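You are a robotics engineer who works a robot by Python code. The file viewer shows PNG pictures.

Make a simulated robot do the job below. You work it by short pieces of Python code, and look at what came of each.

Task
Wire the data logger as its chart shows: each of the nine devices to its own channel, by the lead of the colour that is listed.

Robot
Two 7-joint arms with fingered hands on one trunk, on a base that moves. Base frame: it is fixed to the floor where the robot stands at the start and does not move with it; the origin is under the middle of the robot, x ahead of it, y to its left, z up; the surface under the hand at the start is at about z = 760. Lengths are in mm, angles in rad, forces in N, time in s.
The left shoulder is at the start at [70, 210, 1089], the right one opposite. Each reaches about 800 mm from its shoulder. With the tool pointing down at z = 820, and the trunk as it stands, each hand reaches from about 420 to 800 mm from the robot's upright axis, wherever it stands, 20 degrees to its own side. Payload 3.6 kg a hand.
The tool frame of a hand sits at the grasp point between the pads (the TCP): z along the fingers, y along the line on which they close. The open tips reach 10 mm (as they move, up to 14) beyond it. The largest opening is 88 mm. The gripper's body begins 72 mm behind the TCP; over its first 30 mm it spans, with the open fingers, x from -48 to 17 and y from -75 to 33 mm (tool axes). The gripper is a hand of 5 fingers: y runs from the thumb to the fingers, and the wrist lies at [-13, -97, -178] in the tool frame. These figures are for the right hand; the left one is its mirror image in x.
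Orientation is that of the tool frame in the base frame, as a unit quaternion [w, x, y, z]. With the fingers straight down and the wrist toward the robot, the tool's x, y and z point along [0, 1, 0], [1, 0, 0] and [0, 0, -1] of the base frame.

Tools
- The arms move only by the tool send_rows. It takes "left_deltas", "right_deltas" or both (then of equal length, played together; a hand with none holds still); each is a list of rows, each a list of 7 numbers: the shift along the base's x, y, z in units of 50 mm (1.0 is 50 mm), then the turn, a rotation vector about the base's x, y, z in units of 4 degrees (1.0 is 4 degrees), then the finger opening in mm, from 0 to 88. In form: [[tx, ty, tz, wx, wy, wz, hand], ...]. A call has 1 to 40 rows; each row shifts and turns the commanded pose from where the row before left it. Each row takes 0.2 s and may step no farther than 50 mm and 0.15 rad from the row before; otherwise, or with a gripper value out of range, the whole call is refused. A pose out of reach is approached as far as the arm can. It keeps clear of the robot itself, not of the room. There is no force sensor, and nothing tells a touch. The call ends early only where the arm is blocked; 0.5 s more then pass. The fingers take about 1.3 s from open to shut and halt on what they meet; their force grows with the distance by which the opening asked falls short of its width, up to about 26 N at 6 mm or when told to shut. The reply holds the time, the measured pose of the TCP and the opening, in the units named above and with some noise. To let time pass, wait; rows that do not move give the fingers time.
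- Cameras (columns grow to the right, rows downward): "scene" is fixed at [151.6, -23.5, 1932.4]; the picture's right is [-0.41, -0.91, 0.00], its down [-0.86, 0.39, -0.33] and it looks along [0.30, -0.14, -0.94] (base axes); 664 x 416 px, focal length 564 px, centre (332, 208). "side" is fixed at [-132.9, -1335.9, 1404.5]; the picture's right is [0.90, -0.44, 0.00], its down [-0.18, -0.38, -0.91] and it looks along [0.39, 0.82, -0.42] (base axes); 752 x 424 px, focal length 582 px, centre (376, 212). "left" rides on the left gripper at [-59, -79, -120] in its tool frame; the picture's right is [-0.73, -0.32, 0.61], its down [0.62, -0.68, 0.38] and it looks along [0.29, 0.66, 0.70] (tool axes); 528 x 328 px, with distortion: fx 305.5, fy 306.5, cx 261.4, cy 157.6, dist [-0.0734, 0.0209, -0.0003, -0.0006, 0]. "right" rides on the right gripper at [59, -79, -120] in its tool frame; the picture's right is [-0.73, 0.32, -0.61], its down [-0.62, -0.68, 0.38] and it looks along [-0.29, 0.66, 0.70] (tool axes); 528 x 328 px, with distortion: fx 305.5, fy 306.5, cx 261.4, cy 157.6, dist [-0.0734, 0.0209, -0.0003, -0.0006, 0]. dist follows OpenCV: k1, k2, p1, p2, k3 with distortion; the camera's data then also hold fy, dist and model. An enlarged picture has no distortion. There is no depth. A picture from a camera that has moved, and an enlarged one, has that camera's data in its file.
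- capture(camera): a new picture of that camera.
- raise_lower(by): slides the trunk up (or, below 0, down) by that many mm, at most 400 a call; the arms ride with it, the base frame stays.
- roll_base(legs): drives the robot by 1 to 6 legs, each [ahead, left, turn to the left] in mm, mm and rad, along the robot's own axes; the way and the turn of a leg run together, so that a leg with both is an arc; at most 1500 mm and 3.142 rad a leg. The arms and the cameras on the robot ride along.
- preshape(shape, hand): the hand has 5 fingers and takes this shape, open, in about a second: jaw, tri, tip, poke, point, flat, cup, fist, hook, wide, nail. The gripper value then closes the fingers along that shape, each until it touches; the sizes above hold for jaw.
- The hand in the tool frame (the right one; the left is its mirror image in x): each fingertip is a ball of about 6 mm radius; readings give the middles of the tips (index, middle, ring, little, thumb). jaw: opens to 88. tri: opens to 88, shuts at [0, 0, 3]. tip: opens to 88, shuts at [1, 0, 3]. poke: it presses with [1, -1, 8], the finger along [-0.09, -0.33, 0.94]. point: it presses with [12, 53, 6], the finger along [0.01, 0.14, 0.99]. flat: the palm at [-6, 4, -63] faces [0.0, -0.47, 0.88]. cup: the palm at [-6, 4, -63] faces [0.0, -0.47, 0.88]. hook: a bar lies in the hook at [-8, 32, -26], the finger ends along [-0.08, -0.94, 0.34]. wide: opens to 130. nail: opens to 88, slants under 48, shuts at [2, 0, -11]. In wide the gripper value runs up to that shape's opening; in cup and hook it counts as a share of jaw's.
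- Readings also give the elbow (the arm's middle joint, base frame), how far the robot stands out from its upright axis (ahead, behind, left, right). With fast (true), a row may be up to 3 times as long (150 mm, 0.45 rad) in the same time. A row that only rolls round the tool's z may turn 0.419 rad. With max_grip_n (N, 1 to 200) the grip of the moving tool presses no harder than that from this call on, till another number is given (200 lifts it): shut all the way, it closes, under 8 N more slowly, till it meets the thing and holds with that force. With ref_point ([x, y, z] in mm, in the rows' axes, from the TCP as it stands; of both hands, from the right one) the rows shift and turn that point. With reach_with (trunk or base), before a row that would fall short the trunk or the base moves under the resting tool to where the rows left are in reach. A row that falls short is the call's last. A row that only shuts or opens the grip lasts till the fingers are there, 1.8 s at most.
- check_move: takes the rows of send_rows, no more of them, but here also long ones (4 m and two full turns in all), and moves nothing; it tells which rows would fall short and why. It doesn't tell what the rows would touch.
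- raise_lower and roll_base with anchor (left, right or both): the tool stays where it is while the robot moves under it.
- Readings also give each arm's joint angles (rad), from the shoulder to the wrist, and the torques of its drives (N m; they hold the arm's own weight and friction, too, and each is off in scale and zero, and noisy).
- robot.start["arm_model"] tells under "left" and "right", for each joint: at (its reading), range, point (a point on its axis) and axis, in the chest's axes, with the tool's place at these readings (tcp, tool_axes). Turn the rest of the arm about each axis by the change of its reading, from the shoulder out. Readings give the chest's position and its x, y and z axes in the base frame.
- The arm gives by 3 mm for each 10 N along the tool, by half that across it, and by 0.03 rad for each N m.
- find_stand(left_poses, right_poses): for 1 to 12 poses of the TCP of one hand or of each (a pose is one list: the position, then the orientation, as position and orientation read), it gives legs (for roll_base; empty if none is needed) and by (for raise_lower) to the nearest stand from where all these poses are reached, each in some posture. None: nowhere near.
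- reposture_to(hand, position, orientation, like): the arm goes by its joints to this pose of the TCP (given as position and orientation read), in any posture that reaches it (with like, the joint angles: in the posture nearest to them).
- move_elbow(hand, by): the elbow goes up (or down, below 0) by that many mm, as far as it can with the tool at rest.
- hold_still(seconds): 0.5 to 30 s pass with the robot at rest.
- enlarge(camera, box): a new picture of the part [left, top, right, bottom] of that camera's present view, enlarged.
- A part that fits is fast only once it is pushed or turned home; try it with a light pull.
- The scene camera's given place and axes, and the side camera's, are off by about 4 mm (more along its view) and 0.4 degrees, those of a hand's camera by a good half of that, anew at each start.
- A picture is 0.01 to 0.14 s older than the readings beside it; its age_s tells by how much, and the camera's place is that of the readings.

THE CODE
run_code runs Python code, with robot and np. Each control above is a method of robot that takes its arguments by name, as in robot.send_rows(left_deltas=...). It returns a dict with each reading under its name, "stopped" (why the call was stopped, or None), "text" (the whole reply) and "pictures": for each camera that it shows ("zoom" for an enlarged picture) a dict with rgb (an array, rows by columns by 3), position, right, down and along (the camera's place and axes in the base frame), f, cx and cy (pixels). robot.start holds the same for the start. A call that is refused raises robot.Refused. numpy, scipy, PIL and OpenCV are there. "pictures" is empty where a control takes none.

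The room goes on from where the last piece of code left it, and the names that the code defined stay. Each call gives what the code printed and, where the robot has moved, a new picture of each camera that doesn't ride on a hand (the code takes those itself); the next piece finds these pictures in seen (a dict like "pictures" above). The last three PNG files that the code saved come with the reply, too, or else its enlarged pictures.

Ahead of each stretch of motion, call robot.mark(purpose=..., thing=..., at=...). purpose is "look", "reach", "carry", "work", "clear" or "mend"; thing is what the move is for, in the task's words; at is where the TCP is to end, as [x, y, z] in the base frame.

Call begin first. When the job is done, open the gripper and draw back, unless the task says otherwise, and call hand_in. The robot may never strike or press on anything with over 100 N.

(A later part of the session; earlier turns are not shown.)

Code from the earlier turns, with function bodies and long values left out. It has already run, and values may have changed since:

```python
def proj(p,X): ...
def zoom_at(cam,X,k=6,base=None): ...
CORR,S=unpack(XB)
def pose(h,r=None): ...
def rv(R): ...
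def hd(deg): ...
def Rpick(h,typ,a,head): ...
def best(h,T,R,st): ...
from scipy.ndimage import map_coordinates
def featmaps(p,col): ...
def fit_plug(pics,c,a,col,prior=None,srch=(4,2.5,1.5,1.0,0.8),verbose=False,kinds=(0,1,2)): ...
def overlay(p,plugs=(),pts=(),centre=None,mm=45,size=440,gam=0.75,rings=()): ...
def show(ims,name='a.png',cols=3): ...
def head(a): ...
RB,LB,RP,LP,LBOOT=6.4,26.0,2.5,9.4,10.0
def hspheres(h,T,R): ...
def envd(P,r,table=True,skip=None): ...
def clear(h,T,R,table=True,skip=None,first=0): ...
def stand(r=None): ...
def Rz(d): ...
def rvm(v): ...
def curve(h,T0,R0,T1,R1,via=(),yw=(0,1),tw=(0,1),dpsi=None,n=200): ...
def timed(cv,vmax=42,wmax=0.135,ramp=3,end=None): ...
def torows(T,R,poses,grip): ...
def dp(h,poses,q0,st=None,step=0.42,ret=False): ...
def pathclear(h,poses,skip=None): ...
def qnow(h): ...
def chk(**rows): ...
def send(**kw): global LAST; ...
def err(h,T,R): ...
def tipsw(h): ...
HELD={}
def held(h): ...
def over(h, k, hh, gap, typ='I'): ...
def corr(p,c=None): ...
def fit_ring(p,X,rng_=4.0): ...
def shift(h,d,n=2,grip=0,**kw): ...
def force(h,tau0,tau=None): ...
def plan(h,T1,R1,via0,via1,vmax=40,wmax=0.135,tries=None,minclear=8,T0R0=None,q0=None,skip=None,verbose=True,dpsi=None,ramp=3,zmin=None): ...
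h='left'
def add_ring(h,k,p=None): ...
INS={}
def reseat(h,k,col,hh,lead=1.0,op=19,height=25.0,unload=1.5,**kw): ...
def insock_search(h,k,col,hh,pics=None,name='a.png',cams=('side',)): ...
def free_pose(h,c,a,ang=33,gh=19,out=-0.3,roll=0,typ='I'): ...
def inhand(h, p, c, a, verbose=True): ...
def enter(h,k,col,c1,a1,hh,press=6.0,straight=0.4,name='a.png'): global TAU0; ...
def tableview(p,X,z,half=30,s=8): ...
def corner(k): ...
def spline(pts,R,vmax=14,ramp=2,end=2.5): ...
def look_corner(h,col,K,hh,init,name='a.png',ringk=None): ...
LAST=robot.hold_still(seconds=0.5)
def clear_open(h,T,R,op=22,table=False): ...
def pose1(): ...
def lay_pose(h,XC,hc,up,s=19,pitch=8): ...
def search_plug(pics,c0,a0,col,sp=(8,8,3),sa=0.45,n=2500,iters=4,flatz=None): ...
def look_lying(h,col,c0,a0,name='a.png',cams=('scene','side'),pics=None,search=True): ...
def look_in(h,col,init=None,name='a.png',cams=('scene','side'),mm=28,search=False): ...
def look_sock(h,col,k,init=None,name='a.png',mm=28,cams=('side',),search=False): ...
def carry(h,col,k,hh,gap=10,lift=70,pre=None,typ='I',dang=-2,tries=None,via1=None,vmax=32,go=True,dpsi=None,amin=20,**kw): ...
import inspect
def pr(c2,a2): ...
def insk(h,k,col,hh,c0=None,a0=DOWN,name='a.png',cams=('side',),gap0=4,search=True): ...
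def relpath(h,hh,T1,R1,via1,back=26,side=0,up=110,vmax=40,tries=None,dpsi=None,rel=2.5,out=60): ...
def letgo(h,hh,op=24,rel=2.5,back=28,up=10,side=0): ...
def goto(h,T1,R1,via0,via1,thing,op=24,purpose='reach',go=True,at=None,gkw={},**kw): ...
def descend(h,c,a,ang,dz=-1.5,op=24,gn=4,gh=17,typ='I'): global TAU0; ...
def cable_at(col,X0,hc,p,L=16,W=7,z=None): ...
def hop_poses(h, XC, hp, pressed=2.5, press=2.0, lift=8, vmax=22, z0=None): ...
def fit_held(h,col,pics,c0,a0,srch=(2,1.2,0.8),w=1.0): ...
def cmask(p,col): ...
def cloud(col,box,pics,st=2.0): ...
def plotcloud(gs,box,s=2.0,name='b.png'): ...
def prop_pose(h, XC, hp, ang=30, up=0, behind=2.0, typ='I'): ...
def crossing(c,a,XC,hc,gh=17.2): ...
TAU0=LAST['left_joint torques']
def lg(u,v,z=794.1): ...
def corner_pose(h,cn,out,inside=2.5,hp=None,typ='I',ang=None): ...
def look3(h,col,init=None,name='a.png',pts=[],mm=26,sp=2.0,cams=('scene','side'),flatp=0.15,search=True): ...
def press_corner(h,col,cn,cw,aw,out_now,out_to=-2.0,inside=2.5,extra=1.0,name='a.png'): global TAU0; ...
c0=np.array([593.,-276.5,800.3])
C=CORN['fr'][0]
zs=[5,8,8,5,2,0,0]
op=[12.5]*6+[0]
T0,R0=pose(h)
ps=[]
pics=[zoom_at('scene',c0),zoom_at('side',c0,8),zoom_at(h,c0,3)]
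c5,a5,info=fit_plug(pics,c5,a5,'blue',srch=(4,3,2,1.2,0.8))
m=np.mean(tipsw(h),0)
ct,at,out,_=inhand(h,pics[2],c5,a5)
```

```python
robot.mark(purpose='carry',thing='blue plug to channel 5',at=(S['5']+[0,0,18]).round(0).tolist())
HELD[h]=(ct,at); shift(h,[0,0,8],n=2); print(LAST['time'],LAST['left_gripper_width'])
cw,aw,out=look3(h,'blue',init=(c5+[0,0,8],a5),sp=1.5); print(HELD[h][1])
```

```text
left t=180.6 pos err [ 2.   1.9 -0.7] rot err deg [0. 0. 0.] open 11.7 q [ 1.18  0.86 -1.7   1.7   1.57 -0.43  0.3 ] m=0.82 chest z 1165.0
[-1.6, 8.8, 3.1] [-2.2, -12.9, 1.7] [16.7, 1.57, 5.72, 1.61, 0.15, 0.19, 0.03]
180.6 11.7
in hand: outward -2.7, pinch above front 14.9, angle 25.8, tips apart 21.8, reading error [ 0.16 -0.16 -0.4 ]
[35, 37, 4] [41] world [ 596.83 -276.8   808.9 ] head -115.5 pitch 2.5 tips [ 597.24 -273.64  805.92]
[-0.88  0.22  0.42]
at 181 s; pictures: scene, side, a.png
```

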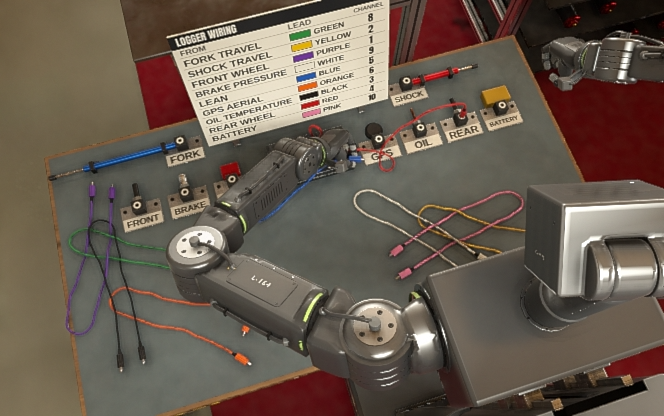

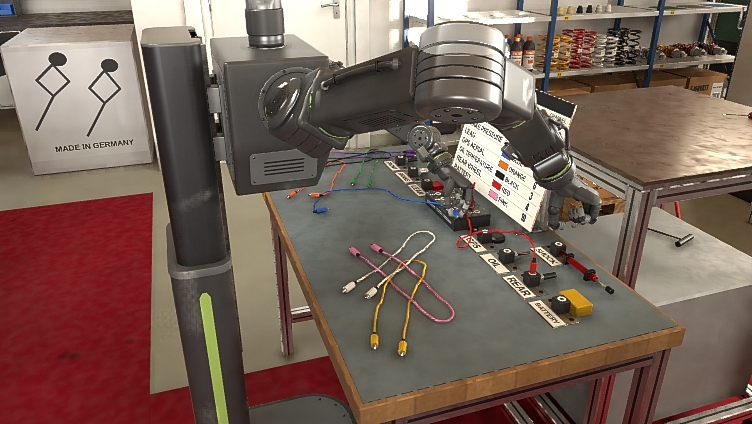

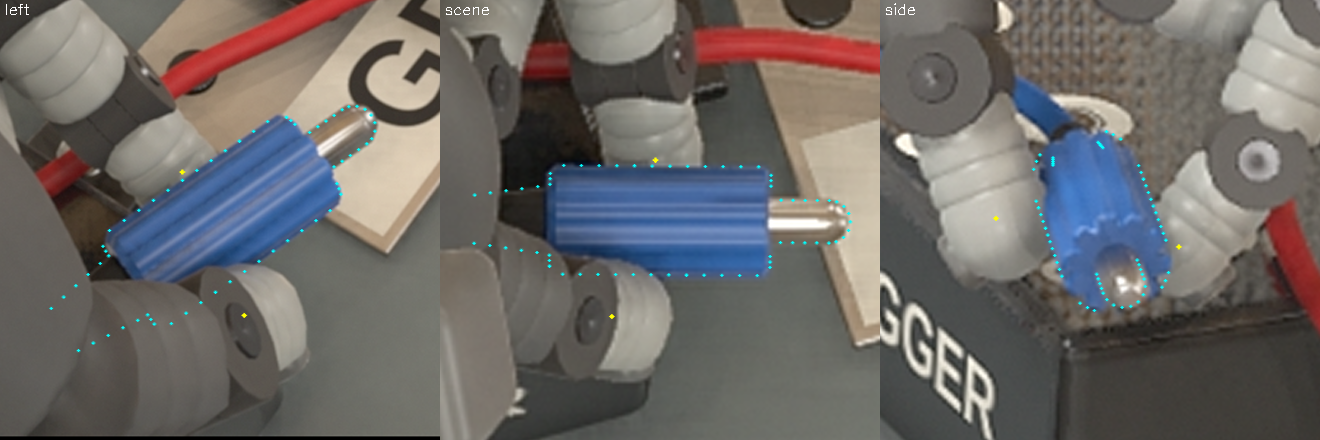

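```python
for hh in (0,8,15,22,30):
    Tv,Rv=over(h,'5',hh,8); print(hh,clear(h,Tv-[0,0,8+LP],Rv),round(best(h,Tv,Rv,stand()),2))
hh=15; Tv,Rv=over(h,'5',hh,7)
ps=plan(h,Tv,Rv,np.array([0,0,50]),-hd(hh)*20+[0,0,40],vmax=30,wmax=0.145,tries=[(0,0,0),(-40,0,0),(0,0,40)],ramp=2.5)
print(np.array([p[0] for p in ps]).round(0)); rows=torows(*pose(h),ps,0); print(chk(left_deltas=rows))
```

```text
0 (6.0, 'logger', 0) 0.62
8 (6.0, 'logger', 0) 0.59
15 (6.0, 'logger', 0) 0.49
22 (6.0, 'logger', 0) 0.38
30 (6.0, 'logger', 0) 0.24
left rows 17 dp (0.35, 2.14) clear (15.2, 'plug 4', 7, 14) (0, 0, 0) (0, 0.7)
[[ 601. -273.  815.]
 [ 604. -273.  833.]
 [ 610. -272.  846.]
 [ 617. -272.  852.]
 [ 621. -272.  855.]
 [ 625. -272.  856.]
 [ 629. -271.  857.]
 [ 632. -271.  858.]
 [ 636. -271.  857.]
 [ 639. -270.  857.]
 [ 643. -270.  856.]
 [ 646. -270.  854.]
 [ 650. -269.  852.]
 [ 655. -269.  848.]
 [ 660. -268.  843.]
 [ 665. -267.  835.]
 [ 669. -266.  828.]]
every row is in reach
at 181 s; pictures: scene, side
```

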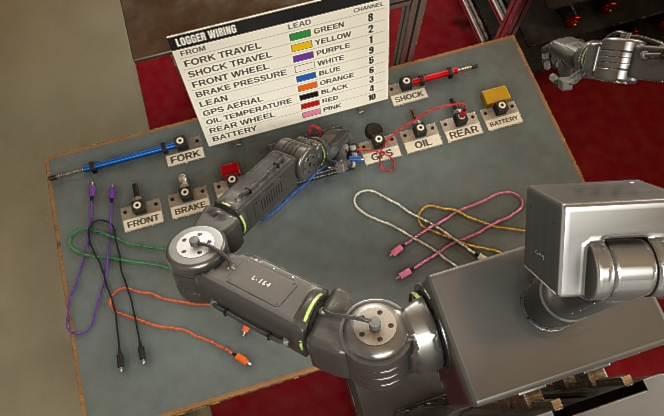

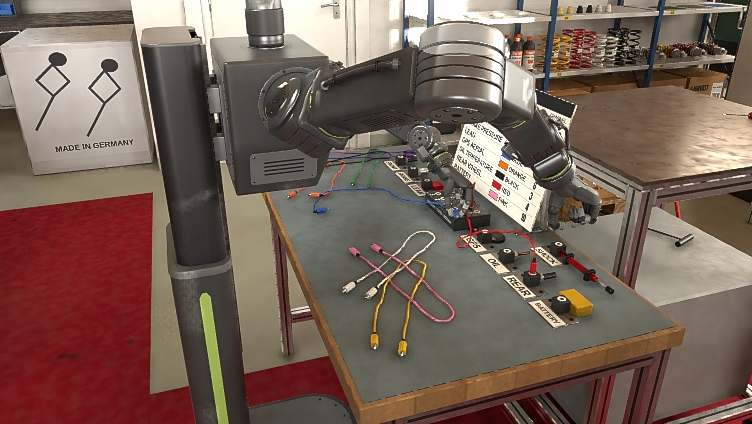

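```python
_send0=send
CMD={'left':[pose('left')[0].copy(),pose('left')[1].copy()]}; RES={'left':[],'right':[]}
def send(**kw):
    r=_send0(**kw)
    for hn in ('left','right'):
        if hn+'_deltas' in kw and hn in CMD:
            for row in kw[hn+'_deltas']:
                CMD[hn][0]=CMD[hn][0]+np.array(row[:3])*50; CMD[hn][1]=rvm(np.radians(np.array(row[3:6])*4))@CMD[hn][1]
    return r
def free(h,gain=0.35):
    T,R=pose(h); e=T-CMD[h][0]; w=rv(R@CMD[h][1].T); RES[h].append(e); print('reading - commanded',e,np.degrees(w))
    CMD[h][0]=CMD[h][0]+e*gain; CMD[h][1]=rvm(w*gain)@CMD[h][1]
send(left_deltas=rows,max_grip_n=5); err(h,Tv,Rv); free(h,0.5); print(LAST['left_fingertips'][0],LAST['left_fingertips'][4])
c1,a1=look_sock(h,'blue','5',mm=30,search=True); print(HELD[h][1])
```

```text
left t=184.6 pos err [-0.82 -2.96  0.68] rot err deg [ 0.07 -0.01 -0.1 ] open 4.2 q [ 1.16  0.65 -1.83  1.89 -0.13 -1.05  0.24] m=0.36 chest z 1162.8
reading - commanded [-0.82 -2.96  0.68] [ 0.07 -0.01 -0.1 ]
[-0.9, 3.6, 2.9] [-0.6, -7.3, 1.9]
in hand: outward -9.7, pinch above front 12.9, angle 26.2, tips apart 10.9, reading error [-0.55  0.18 -0.69]
ring (array([-0.64,  0.4 ]), 0.97) [10, 4] tip - socket [-8.83  0.11 10.53] tilt 13.6 [-0.06  0.23 -0.97]
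[-0.9  -0.01  0.44]
at 185 s; pictures: scene, side, a.png
```

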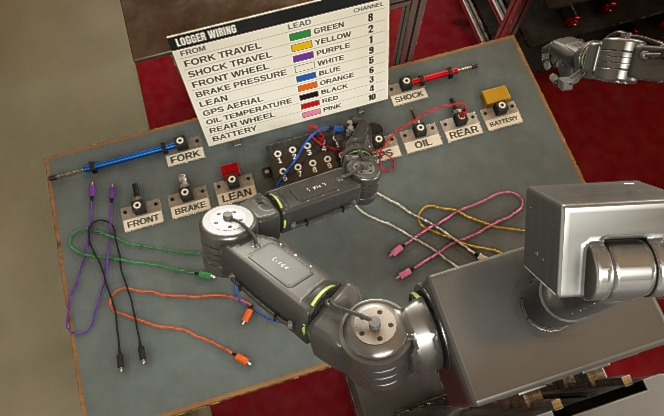

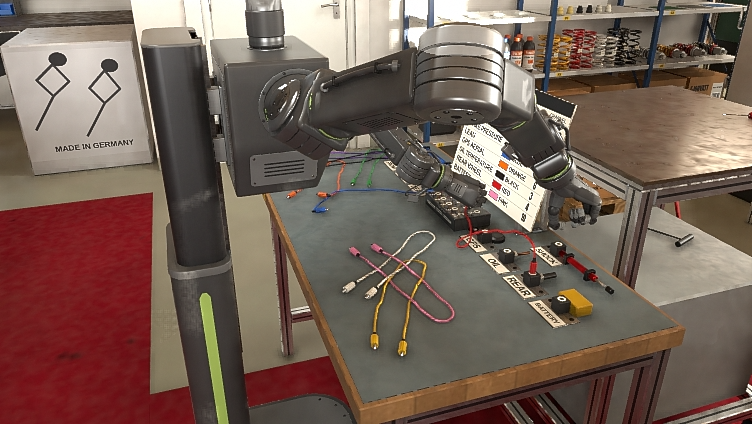

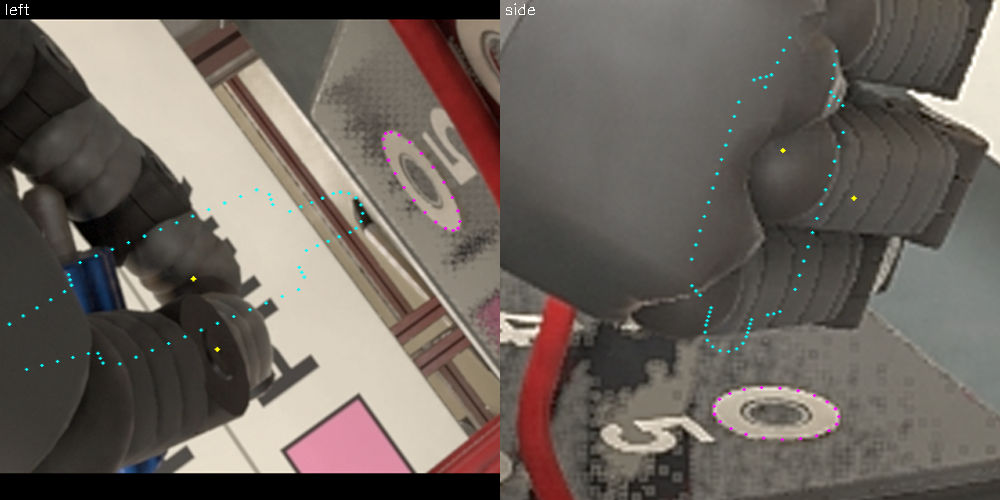

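```python
m=np.mean(tipsw(h),0); pics=[zoom_at('scene',m,5),zoom_at('side',m,6),zoom_at(h,m-hd(15)*15+[0,0,10],1.8)]
show([overlay(p,[],pts=tipsw(h),centre=m-hd(15)*15+[0,0,10],mm=mm,size=520) for p,mm in zip(pics,(70,70,45))],'a.png'); print(m)
```

```text
[ 669.36 -265.99  827.03]
at 185 s; pictures: a.png
```

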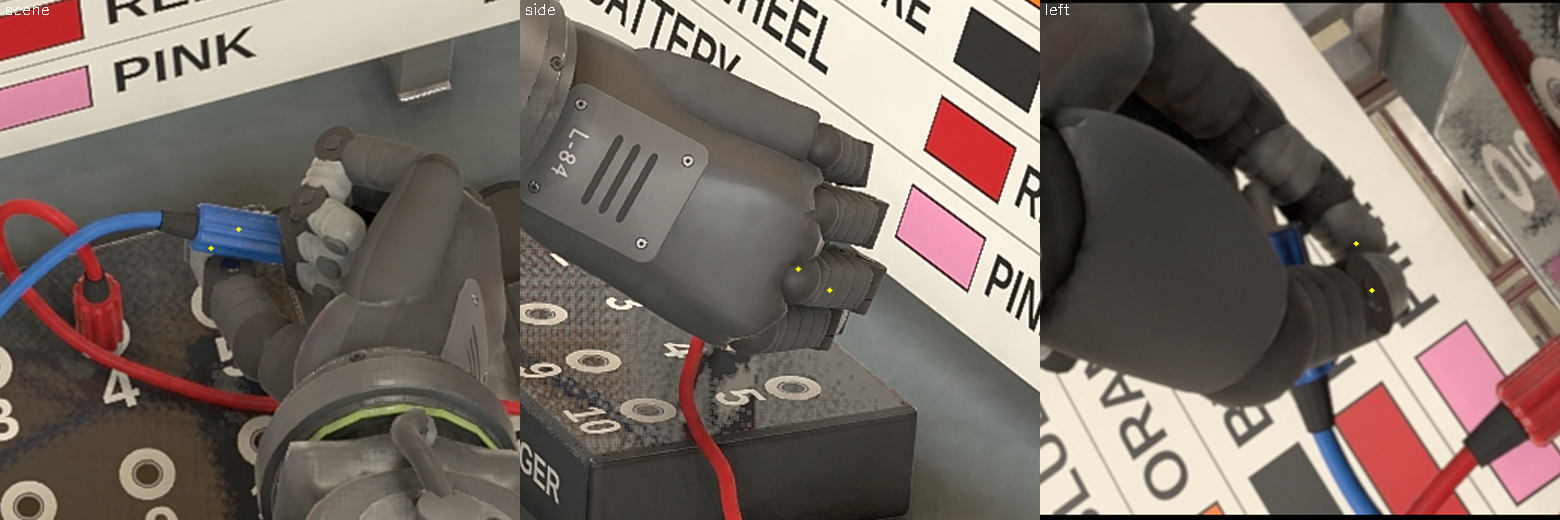

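```python
T0,R0=pose(h); T1=np.array([525,-205,782.]); R1=Rpick(h,'I',-5,-160)
cv=curve(h,T0,R0,T1,R1,via=[T0+[-70,15,4],T1+[20,-10,14]],yw=(0.3,1),tw=(0.45,1)); ps=timed(cv,vmax=26,wmax=0.14,ramp=2.5)
print(len(ps),dp(h,ps,qnow(h)),pathclear(h,ps)); rows=torows(T0,R0,ps,[0]*(len(ps)-3)+[24]*3); print(chk(left_deltas=rows)); print(np.array([p[0] for p in ps]).round(0))
```

```text
14 (0.23, 1.95) (12.4, 'table', 7, 13)
every row is in reach
[[ 662. -267.  829.]
 [ 645. -263.  828.]
 [ 622. -255.  825.]
 [ 600. -246.  820.]
 [ 579. -236.  812.]
 [ 567. -229.  807.]
 [ 559. -225.  803.]
 [ 553. -221.  800.]
 [ 548. -218.  797.]
 [ 543. -215.  794.]
 [ 538. -213.  791.]
 [ 533. -210.  788.]
 [ 529. -207.  785.]
 [ 525. -205.  782.]]
at 185 s; pictures: scene, side
```

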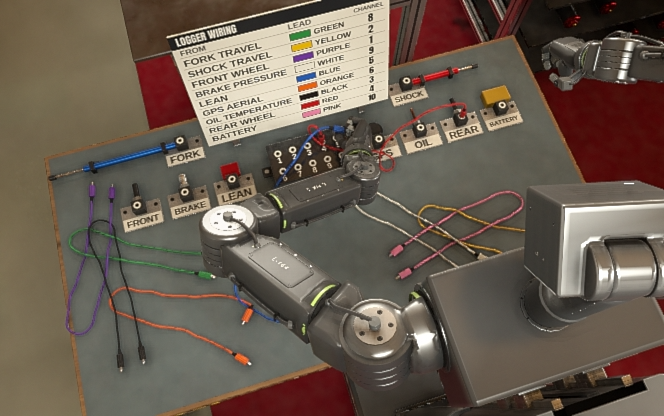

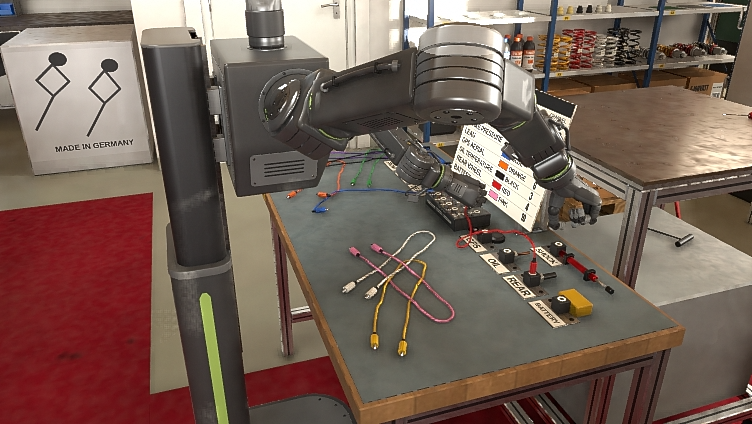

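```python
robot.mark(purpose='mend',thing='blue plug (lay it on the table to pick it anew)',at=T1.round(0).tolist())
send(left_deltas=rows+[[0,0,0,0,0,0,24]],max_grip_n=9); err(h,T1,R1); free(h)
m=np.mean(tipsw(h),0); pics=[zoom_at('scene',m,4),zoom_at('side',m,5),zoom_at(h,m,1.5)]
show([overlay(p,[],pts=tipsw(h),centre=m,mm=mm,size=520) for p,mm in zip(pics,(90,90,60))],'a.png'); print(m)
```

```text
left t=188.1 pos err [ 3.1  2.5 -0.6] rot err deg [-0.04 -0.25  0.41] open 24.9 q [ 1.25  1.05 -1.93  2.06  0.85 -0.47  0.21] m=0.45 chest z 1167.3
reading - commanded [ 2.69  1.02 -0.26] [-0.05 -0.28  0.36]
[ 528.21 -202.3   778.96]
at 188 s; pictures: scene, side, a.png
```

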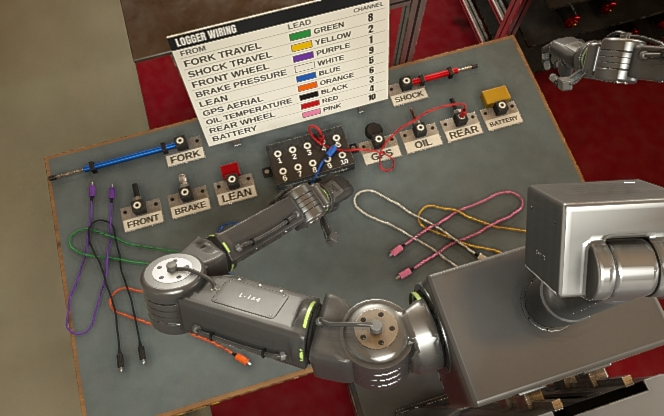

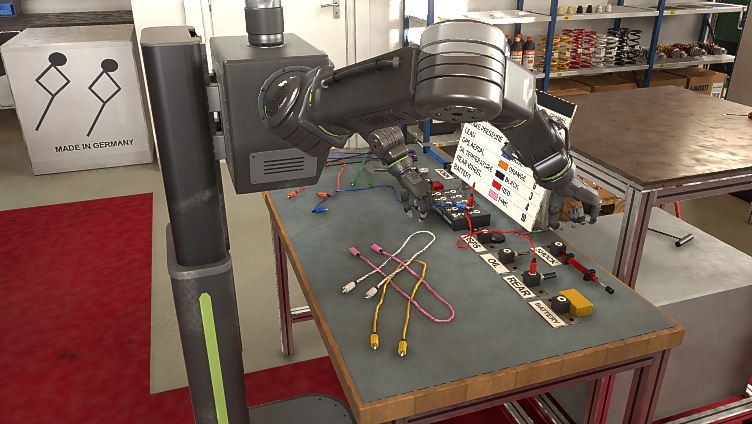

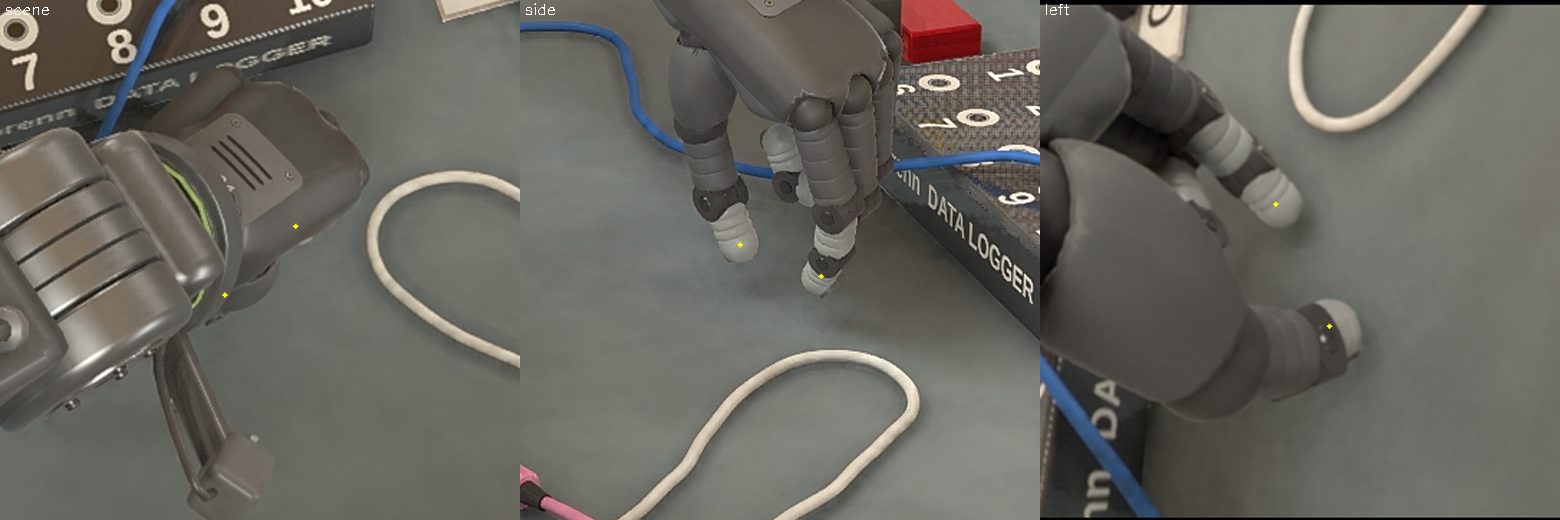

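```python
c0=np.array([642,-240,802.]); pics=[zoom_at('scene',c0,6),zoom_at('side',c0,8)]
c5,a5=search_plug(pics,c0,hd(-50),'blue',sp=(8,8,3),sa=0.4)
c5,a5,info=fit_plug(pics,c5,a5,'blue',srch=(3,2,1.2,0.8)); print(c5,head(a5),np.degrees(np.arcsin(a5[2])),info)
show([overlay(p,[(c5,a5)],mm=55,size=640) for p in pics],'a.png')
```

```text
[ 637.83 -238.32  803.71] -60.26116156074272 1.590133985131535 [36, 50]
at 188 s; pictures: a.png
```

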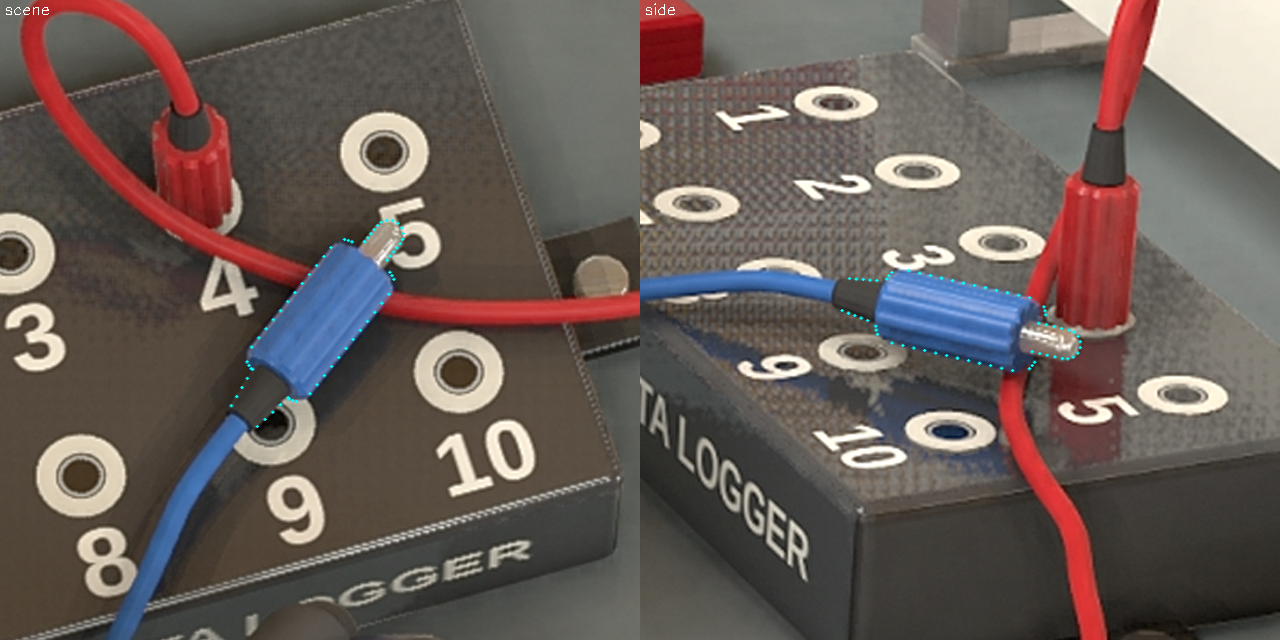

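```python
Tg,Rg=free_pose(h,c5,a5,ang=33,gh=18,out=-1.0); Th=Tg-hd(head(a5))*12+[0,0,24]
print(clear(h,Tg,Rg),best(h,Tg,Rg,stand())); P,r=hspheres(h,Tg,Rg); dd=envd(P,r); print({k:round(v.min(),1) for k,v in dd.items()})
ok=goto(h,Th,Rg,[0,0,70],-hd(head(a5))*15+[0,0,30],'blue plug',op=18,purpose='mend',at=Tg,wmax=0.145,vmax=35,tries=[(0,0,0),(0,0,30)])
if ok:
    free(h); pics=[zoom_at('scene',c5,6),zoom_at('side',c5,8),zoom_at(h,c5,3)]
    c6,a6,info=fit_plug(pics[:2],c5,a5,'blue',srch=(3,2,1.2,0.8)); print(c6,head(a6),info)
    v=c6-pics[2]['position']; v/=np.linalg.norm(v)
    ch,ah,i2=fit_plug(pics[2:],c6,a6,'blue',prior=lambda c2,a2:[((c2-c6)@v)/0.3,((a2-a6)@v)/0.01],srch=(4,3,2,1.2,0.8)); print(ch-c6,i2)
    show([overlay(p,[(c6,a6)],pts=tipsw(h),mm=45,size=480) for p in pics],'a.png')
```

```text
(2.1, 'logger', 7) 0.321879715805363
{'table': np.float64(36.1), 'chart': np.float64(68.9), 'logger': np.float64(2.1), 'dev': np.float64(87.4), 'plug 4': np.float64(9.2), 'plug rear': np.float64(297.3)}
left rows 16 dp (0.21, 2.26) clear (27.1, 'plug 4', 0, 13) (0, 0, 0) (0, 1)
every row is in reach
left t=191.8 pos err [-2.47 -2.36  1.5 ] rot err deg [-0.12 -0.37 -0.2 ] open 19.1 q [ 0.86  0.91 -1.42  2.08  0.13 -1.17  2.28] m=0.24 chest z 1163.4
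reading - commanded [-0.73 -1.69  1.33] [-0.01 -0.22  0.03]
[ 637.18 -238.13  803.86] -58.18517490961906 [35, 50]
[-0.32 -1.14 -0.26] [34]
at 192 s; pictures: scene, side, a.png
```

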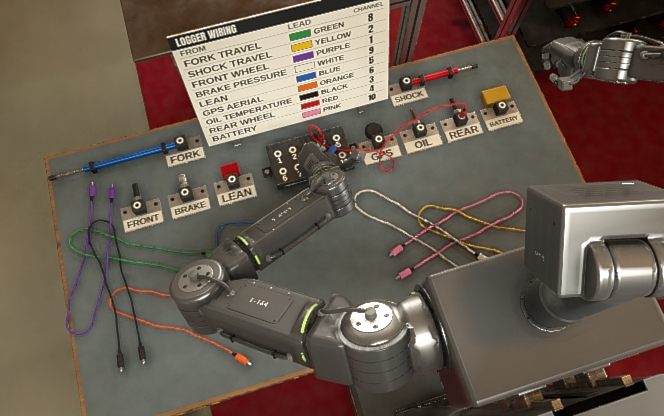

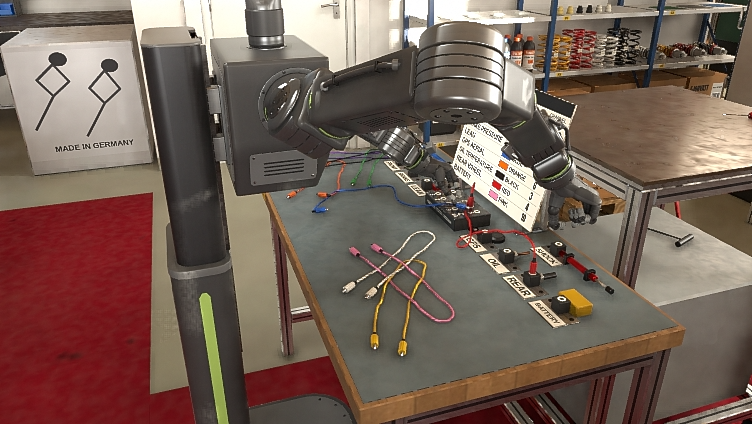

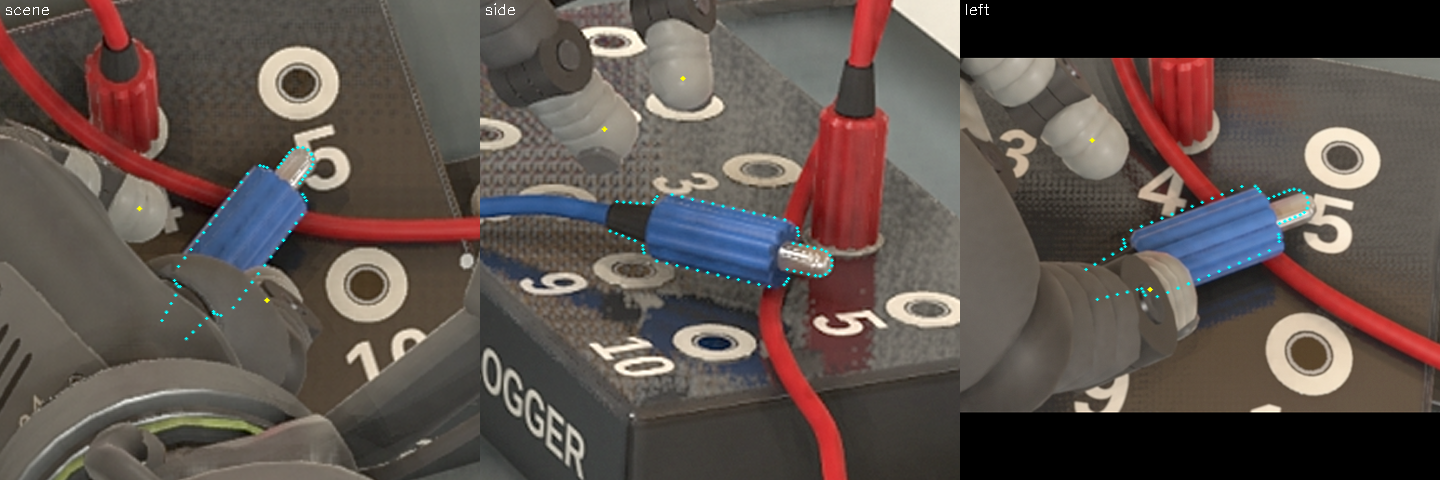

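```python
def cmd(h): return CMD[h][0].copy(),CMD[h][1].copy()
Tg,Rg=free_pose(h,c6+(ch-c6)*0.3,a6*[1,1,0],ang=33,gh=18,out=-1.2); T0,R0=cmd(h)
ps=timed(curve(h,T0,R0,Tg,Rg,via=[Tg+[0,0,12]-hd(head(a6))*3]),vmax=14,ramp=1.6,end=3); TAU0=LAST['left_joint torques']
send(left_deltas=torows(T0,R0,ps,18)+[[0,0,0,0,0,0,0]],max_grip_n=4); err(h,Tg,Rg); print('F',force(h,TAU0),LAST['left_fingertips'][0],LAST['left_fingertips'][4])
cw,aw,out=look3(h,'blue',init=(c6,a6),sp=1.5); print(HELD[h][1])
```

```text
left t=194.2 pos err [ 0.02 -1.5   0.93] rot err deg [ 0.24 -0.1  -0.01] open 10.0 q [ 0.85  0.82 -1.45  1.98  0.1  -1.21  2.31] m=0.21 chest z 1165.9
F [-1.15  0.71  1.65] [-1.0, 10.4, 2.9] [0.8, -12.0, 2.4]
in hand: outward -0.7, pinch above front 18.5, angle 33.9, tips apart 22.5, reading error [ 0.13  0.04 -0.22]
[31, 42, 25] [42] world [ 635.49 -238.96  804.37] head -57.6 pitch -0.5 tips [ 633.23 -235.81  804.03]
[-0.83 -0.01  0.56]
at 194 s; pictures: scene, side, a.png
```

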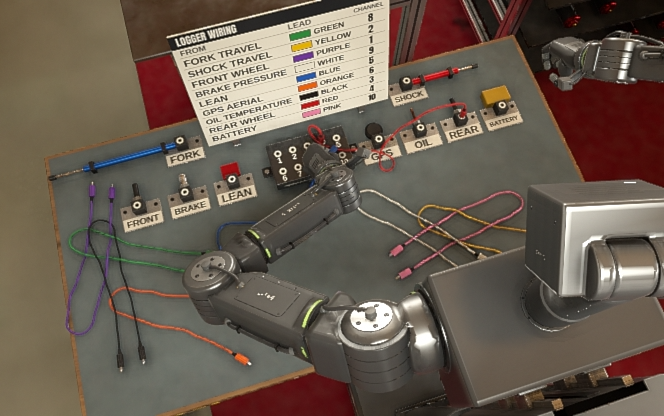

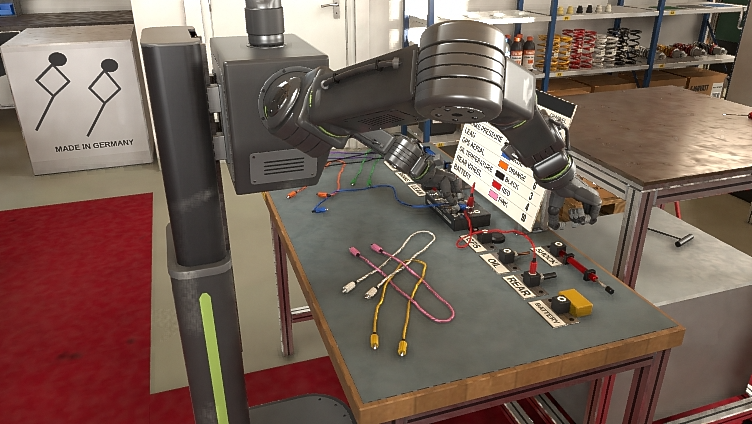

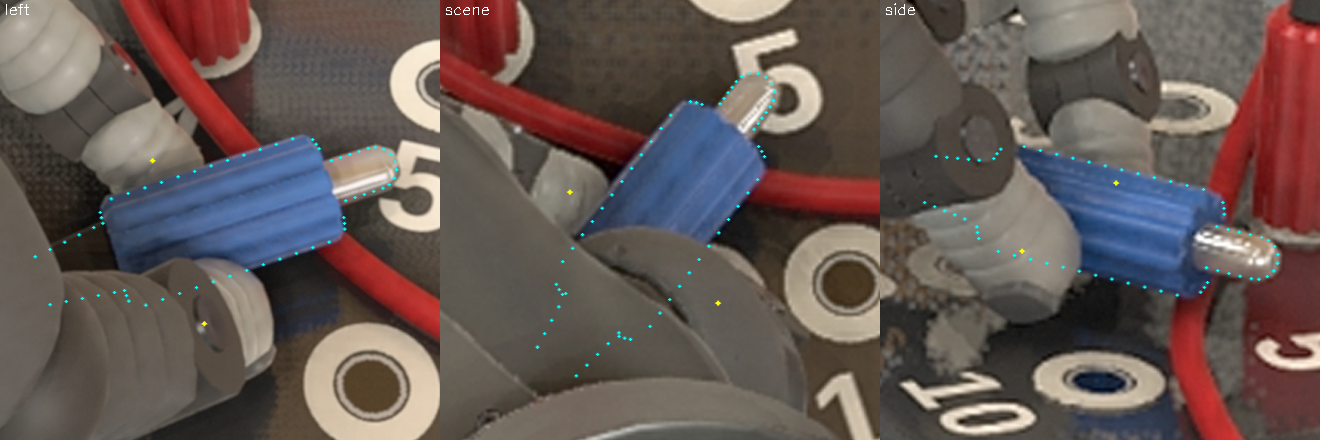

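```python
def carry2(h,col,k,hh,gap=6,via0=(0,0,70),via1=None,dang=-2,tries=[(0,0,0),(-40,0,0),(0,0,40)],vmax=36,go=True,gn=4,look=True,dpsi=None,cams=('side',),amin=19,wmax=0.145,minclear=8):
    save=HELD[h]; s=np.sign(save[1][0]); ang=max(np.radians(amin),np.arctan2(save[1][2],abs(save[1][0]))+np.radians(dang))
    HELD[h]=(save[0],np.array([s*np.cos(ang),save[1][1]*0.7,np.sin(ang)])); Tv,Rv=over(h,k,hh,gap); HELD[h]=save
    ps=plan(h,Tv,Rv,np.array(via0,float),-hd(hh)*20+[0,0,45] if via1 is None else np.array(via1,float),vmax=vmax,wmax=wmax,tries=tries,ramp=2.5,dpsi=dpsi,T0R0=cmd(h),minclear=minclear)
    if ps is None: return None
    rows=torows(*cmd(h),ps,0); s=chk(**{h+'_deltas':rows}); print(s,'end clear',clear(h,Tv-[0,0,gap+LP],Rv))
    if go and s.endswith('every row is in reach'):
        robot.mark(purpose='carry',thing='%s plug to %s'%(col,('channel '+k) if k.isdigit() else k.upper()),at=(Tv-[0,0,gap]).round(0).tolist())
        send(**{h+'_deltas':rows},max_grip_n=gn); err(h,Tv,Rv); free(h); print(LAST[h+'_fingertips'][0],LAST[h+'_fingertips'][4])
        if look: return look_sock(h,col,k,mm=30,search=True,cams=cams)
    else: print(np.array([p[0] for p in ps]).round(0))
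    return ps
ps=carry2(h,'blue','5',8,via0=(-25,-15,85),via1=(-15,-20,55),go=False)
```

```text
left rows 24 dp (0.43, 3.68) clear (16.5, 'plug 4', 7, 21) (0, 0, 0) (0, 0.7)
every row is in reach end clear (7.5, 'plug 4', 8)
[[ 630. -234.  815.]
 [ 626. -238.  833.]
 [ 624. -242.  846.]
 [ 623. -245.  854.]
 [ 623. -248.  860.]
 [ 623. -250.  865.]
 [ 624. -252.  869.]
 [ 624. -254.  872.]
 [ 626. -257.  874.]
 [ 627. -259.  876.]
 [ 628. -260.  877.]
 [ 630. -262.  878.]
 [ 632. -264.  879.]
 [ 634. -266.  879.]
 [ 636. -267.  878.]
 [ 638. -269.  877.]
 [ 641. -270.  875.]
 [ 644. -271.  873.]
 [ 647. -272.  870.]
 [ 650. -273.  866.]
 [ 654. -272.  860.]
 [ 658. -271.  851.]
 [ 663. -268.  839.]
 [ 665. -265.  829.]]
at 194 s; pictures: scene, side
```

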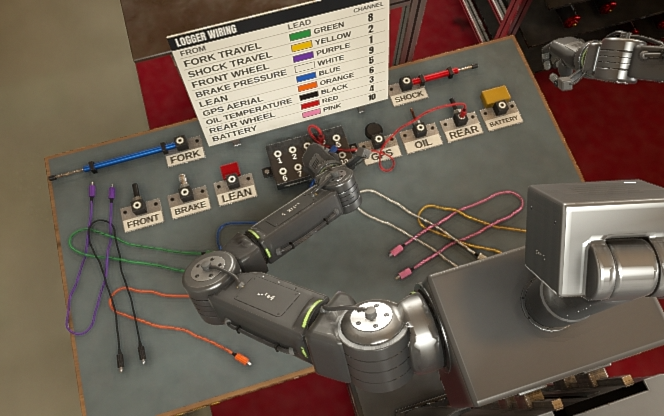

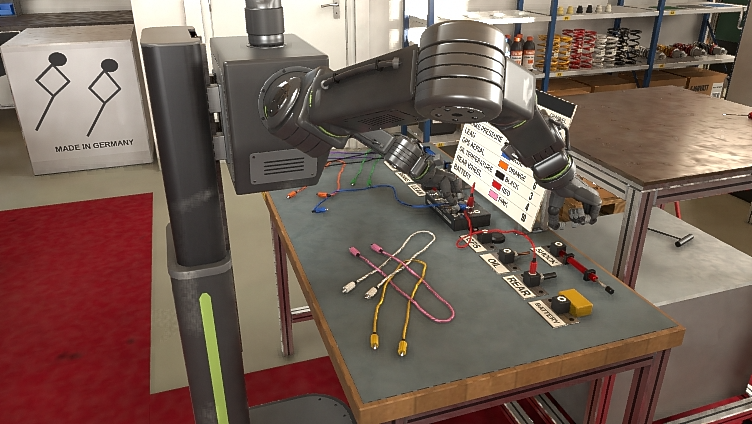

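```python
src=inspect.getsource(plan).replace("for yw,tw in [((0,1),(0,1)),((0,.7),(.3,1)),((.3,1),(0,.7))]:","for yw,tw in YWTW:").replace("-min(m[0],0.35)*30+len(ps)*0.5","-min(m[0],0.25)*30-3+len(ps)*0.8").replace("len(res[0][5])*0.5","len(res[0][5])*0.8")
exec(src); YWTW=[((0,1),(0,1)),((0,.85),(.15,1)),((.15,1),(0,.85)),((0,.7),(.3,1)),((.3,1),(0,.7))]
r=carry2(h,'blue','5',8,via0=(-25,-15,85),via1=(-15,-20,55),cams=('scene','side'))
if isinstance(r,tuple): c1,a1=r; print(HELD[h][1])
```

```text
left rows 21 dp (0.24, 2.8) clear (16.4, 'plug 4', 7, 18) (0, 0, 0) (0, 1)
every row is in reach end clear (7.5, 'plug 4', 8)
left t=199.6 pos err [-0.29 -2.26  0.33] rot err deg [-0.13  0.06 -0.05] open 8.9 q [ 1.26  0.76 -1.98  1.9  -0.35 -0.74  0.64] m=0.59 chest z 1167.2
reading - commanded [-0.29 -2.26  0.33] [-0.13  0.06 -0.05]
[-1.0, 10.4, 2.9] [-0.2, -11.8, 3.3]
in hand: outward -5.2, pinch above front 15.1, angle 54.8, tips apart 22.2, reading error [-4.95  3.14  0.2 ]
ring (array([-0.76, -0.76]), 0.87) [15, 27, 5] tip - socket [ 0.71 -4.57  9.85] tilt 26.8 [ 0.41 -0.19 -0.89]
[-0.56  0.24  0.79]
at 200 s; pictures: scene, side, a.png
```

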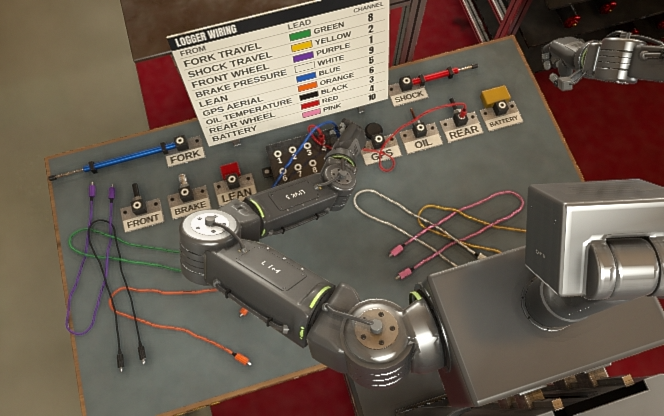

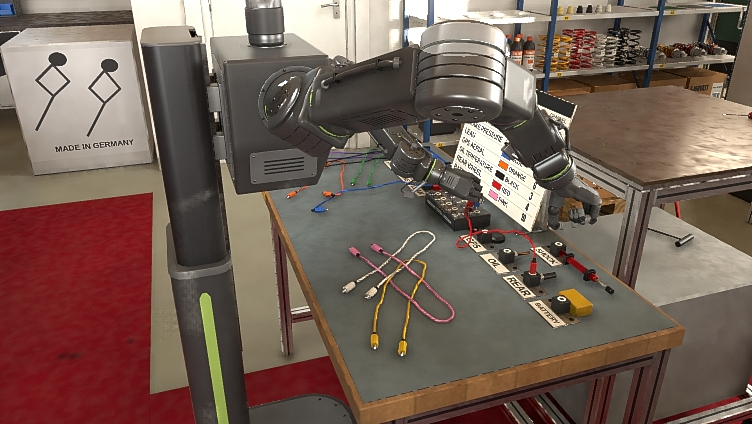

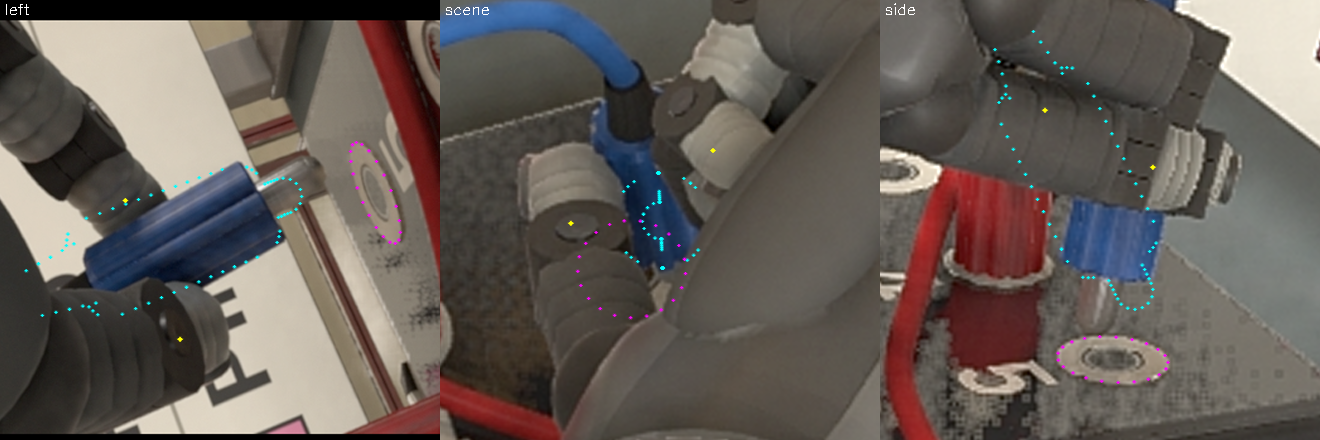

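```python
def score_plugs(pics,col,C,A,ws=None):
    sc=np.zeros(len(C)); ts=np.linspace(-11.5,11.5,8)
    for i,p in enumerate(pics):
        q=corr(p); fb=featmaps(p,col)[0]; w=1 if ws is None else ws[i]
        v=C-q['position']; v/=np.linalg.norm(v,axis=1)[:,None]; n_=np.cross(A,v); n_/=np.linalg.norm(n_,axis=1)[:,None]+1e-9
        def val(P):
            uv=proj(q,P); return map_coordinates(fb,[uv[...,1],uv[...,0]],order=1)
        ax=C[:,None]+A[:,None]*ts[None,:,None]; s_=np.zeros(len(C))
        for s in (1,-1): s_+=(val(ax+s*n_[:,None]*5.2)-val(ax+s*n_[:,None]*7.6)).sum(1)
        s_+=0.3*val(ax).sum(1); cs=np.abs((A*v).sum(1))[:,None]
        for w_ in (-4.5,4.5):
            s_-=1.5*val(C+A*(LB/2+1.3+6*cs)+n_*w_); s_+=1.0*val(C+A*(LB/2-1.3)+n_*w_); s_-=1.0*val(C-A*(LB/2+1.5+6*cs)+n_*w_)
        sc+=w*s_
    return sc
def search_held(h,col,pics,dh=np.zeros(3),ang=None,gh=None,ws=None,n=2500,sang=14,sout=2.5):
    T,R=pose(h); f=np.array(LAST[h+'_fingertips']); m=(f[0]+f[4])/2; ct,at=HELD[h]; s=np.sign(at[0])
    ang=np.degrees(np.arctan2(at[2],abs(at[0]))) if ang is None else ang; gh=LB/2+(ct-m)@at if gh is None else gh
    mu=np.array([ang,0,gh,0,0.]); sd=np.array([sang,7,1.5,sout,1.0]); rs=np.random.default_rng(0); X=mu+rs.normal(size=(n,5))*sd
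    for it in range(4):
        a_,k_=np.radians(X[:,0]),np.radians(X[:,1]); At=np.c_[s*np.cos(a_)*np.cos(k_),np.sin(k_),np.sin(a_)*np.cos(k_)]; Dt=np.c_[-s*np.sin(a_),0*a_,np.cos(a_)]
        Ct=m+At*(X[:,2:3]-LB/2)+Dt*X[:,3:4]+np.array([0,1,0])*X[:,4:5]; C=T+dh+Ct@R.T; A=At@R.T
        sc=score_plugs(pics,col,C,A,ws)-0.25*(((X-mu)/sd)**2).sum(1); top=np.argsort(-sc)[:25]; b=top[0]; best_=(C[b].copy(),A[b].copy(),X[b].copy())
        X=X[top[rs.integers(0,25,n)]]+rs.normal(size=(n,5))*sd*0.35*0.55**it
    return best_
def look_sock(h,col,k,name='a.png',mm=28,cams=('side',),search=True,ang=None,gh=None,pics=None):
    c,a=held(h); pics=pics or [zoom_at(h,c+a*8,3)]+[zoom_at(cm,c+a*8,8 if cm=='side' else 6) for cm in cams]
    rr=fit_ring(pics[0],S[k],4.0); dh=pics[0].get('dpos',np.zeros(3)); T,R=pose(h)
    if rr[1]<0.75: pics[0].pop('dpos',None); dh=np.zeros(3)
    c,a,X=search_held(h,col,pics,dh,ang=ang,gh=gh,ws=[1]+[0.7 if p['cam']=='side' else 0.3 for p in pics[1:]]); f=np.array(LAST[h+'_fingertips']); m=T+dh+R@((f[0]+f[4])/2); y=R[:,1]; c0,a0=c.copy(),a.copy()
    def pr(c2,a2):
        G=c2-a2*((c2-m)@a2); return [((G-m)@y)/1.5,(a2@y)/0.2,*((c2-c0)/2.5),*((a2-a0)/0.15)]
    use=[p for p in pics if p['cam']!='scene']
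    c1,a1,info=fit_plug(use,c,a,col,prior=pr,srch=(2,1.5,1.2,0.8)); ct,at,out,dh3=inhand(h,pics[0],c1,a1); HELD[h]=(R.T@(c1-T),R.T@a1); INS.update(pics=pics,out=out)
    print('search',X.round(1),'ring',rr,info,'tip - socket',c1+a1*(LB/2+LP)-S[k],'tilt %.1f'%np.degrees(np.arccos(-a1[2])),a1,'skew %.1f'%np.degrees(np.arcsin(HELD[h][1][1])))
    show([overlay(p,[(c1,a1)],pts=[t+dh3 for t in tipsw(h)],mm=mm,centre=c1+a1*8,rings=[S[k]],size=500 if len(pics)<3 else 440) for p in pics],name); return c1,a1
HELD[h]=(np.array([-0.6,-0.7,3.1])+np.array([-0.85,0,0.52])*5.5,np.array([-0.85,0,0.52]))
c1,a1=look_sock(h,'blue','5',cams=('side','scene'))
```

```text
in hand: outward -0.2, pinch above front 17.9, angle 17.2, tips apart 22.2, reading error [-0.25  1.07 -0.39]
search [17.9  0.2 18.8 -1.  -0. ] ring (array([-0.74, -0.7 ]), 0.89) [33, 17] tip - socket [-6.73 -3.59  6.81] tilt 15.0 [-0.25 -0.09 -0.97] skew 2.3
at 200 s; pictures: a.png
```

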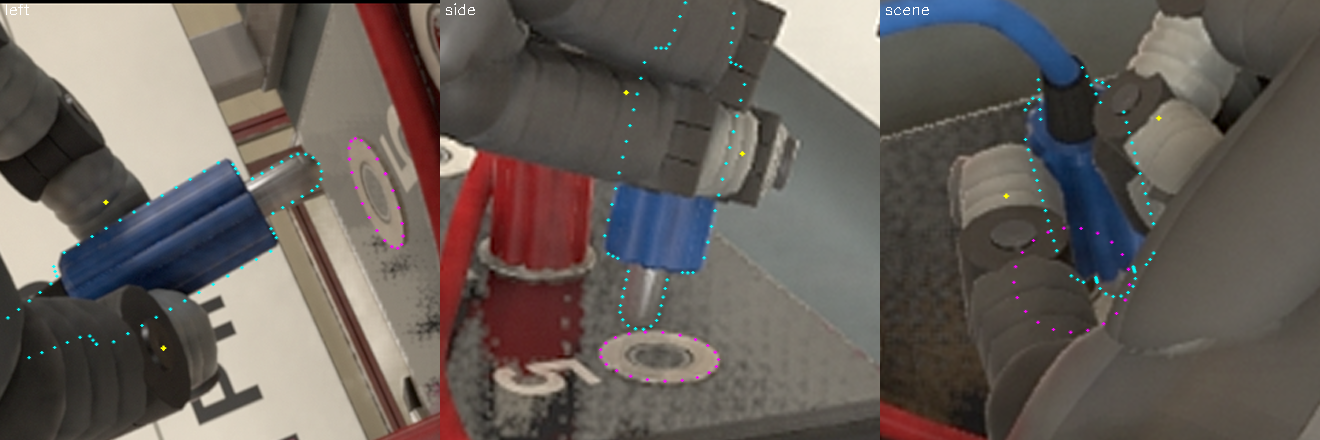

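```python
def mouth(h,k,col,c1,a1,press=3.5,gn=None):
    global TAU0
    T0,R0=pose(h); TAU0=LAST[h+'_joint torques']; ctr=c1+a1*(LB/2+LP-2.5); e=S[k]+[0,0,2.5]-ctr
    n=np.linalg.norm(e[:2]); ds=([np.r_[e[:2]*0.55,min(0,(e[2]+2)*0.3)]] if n>4 else [])+[np.r_[e[:2]*0.95,min(0,(e[2]+2)*0.75)],np.r_[e[:2],min(e[2]+0.8,-0.5)],np.r_[e[:2],e[2]-press*0.55],np.r_[e[:2],e[2]-press]]
    robot.mark(purpose='work',thing='%s plug into socket %s'%(col,k),at=(S[k]+[0,0,18]).round(0).tolist())
    send(**{h+'_deltas':torows(T0,R0,[(T0+d,R0) for d in ds],0)},**({'max_grip_n':gn} if gn else {})); print('moved',ds[-1],'F',force(h,TAU0),LAST[h+'_fingertips'][0],LAST[h+'_fingertips'][4])
    return c1+ds[-1]+[0,0,0.7],a1
def look_mouth(h,k,col,c0,a0,hh,name='a.png',cams=('side',),ring=True):
    X=S[k]+[0,0,14]; pics=[zoom_at(h,X,3)]+[zoom_at(cm,X,8 if cm=='side' else 6) for cm in cams]; T,R=pose(h)
    if ring:
        rr=fit_ring(pics[0],S[k],3.5)
        if rr[1]<0.72: pics[0].pop('dpos',None)
    dh=pics[0].get('dpos',np.zeros(3)); HELD[h]=(R.T@(c0-T-dh),R.T@a0)
    c,a,X_=search_held(h,col,pics,dh,ws=[1]+[0.7 if p['cam']=='side' else 0.3 for p in pics[1:]],sang=7,gh=GHNOW[0]); ci,ai=c.copy(),a.copy()
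    def pr(c2,a2):
        t=c2+a2*((S[k][2]-1-c2[2])/a2[2]); return list((t-S[k])[:2]/1.5)+list((a2-ai)/0.15)
    c2,a2,info=fit_plug([p for p in pics if p['cam']!='scene'],c,a,col,prior=pr,srch=(2.5,1.5,1.2,0.8)); d=hd(hh); y=np.cross([0,0,1],d); F=c2+a2*LB/2-S[k]; tp=c2+a2*(LB/2+LP-2.5)-S[k]
    print(rr if ring else '',info,'gap %.1f'%F[2],'tip off (d,left) %.1f %.1f'%(tp@d,tp@y),'lean (d,left) deg',np.degrees([-a2@d,-a2@y]).round(1))
    ct,at,out,dh3=inhand(h,pics[0],c2,a2); INS.update(gap=F[2],c=c2,a=a2,out=out,pics=pics); f=np.array(LAST[h+'_fingertips']); GHNOW[0]=LB/2+(ct-(f[0]+f[4])/2)@at
    show([overlay(p,[(c2,a2)],pts=[t+dh3 for t in tipsw(h)],centre=X,mm=28,rings=[S[k]],size=480) for p in pics],name); return c2,a2
GHNOW=[18.0]
c2,a2=mouth(h,'5','blue',c1,a1)
c2,a2=look_mouth(h,'5','blue',c2,a2,8)
```

```text
moved [  6.11   3.38 -10.23] F [ 2.57 -1.68 -4.5 ] [-1.0, 10.4, 2.9] [-0.2, -11.8, 3.3]
(array([2.36, 0.52]), 0.51) [34, 21] gap 8.3 tip off (d,left) 0.3 0.0 lean (d,left) deg [14.3  4.5]
in hand: outward -0.3, pinch above front 17.2, angle 17.5, tips apart 22.2, reading error [-0.96  0.39  0.12]
at 201 s; pictures: scene, side, a.png
```

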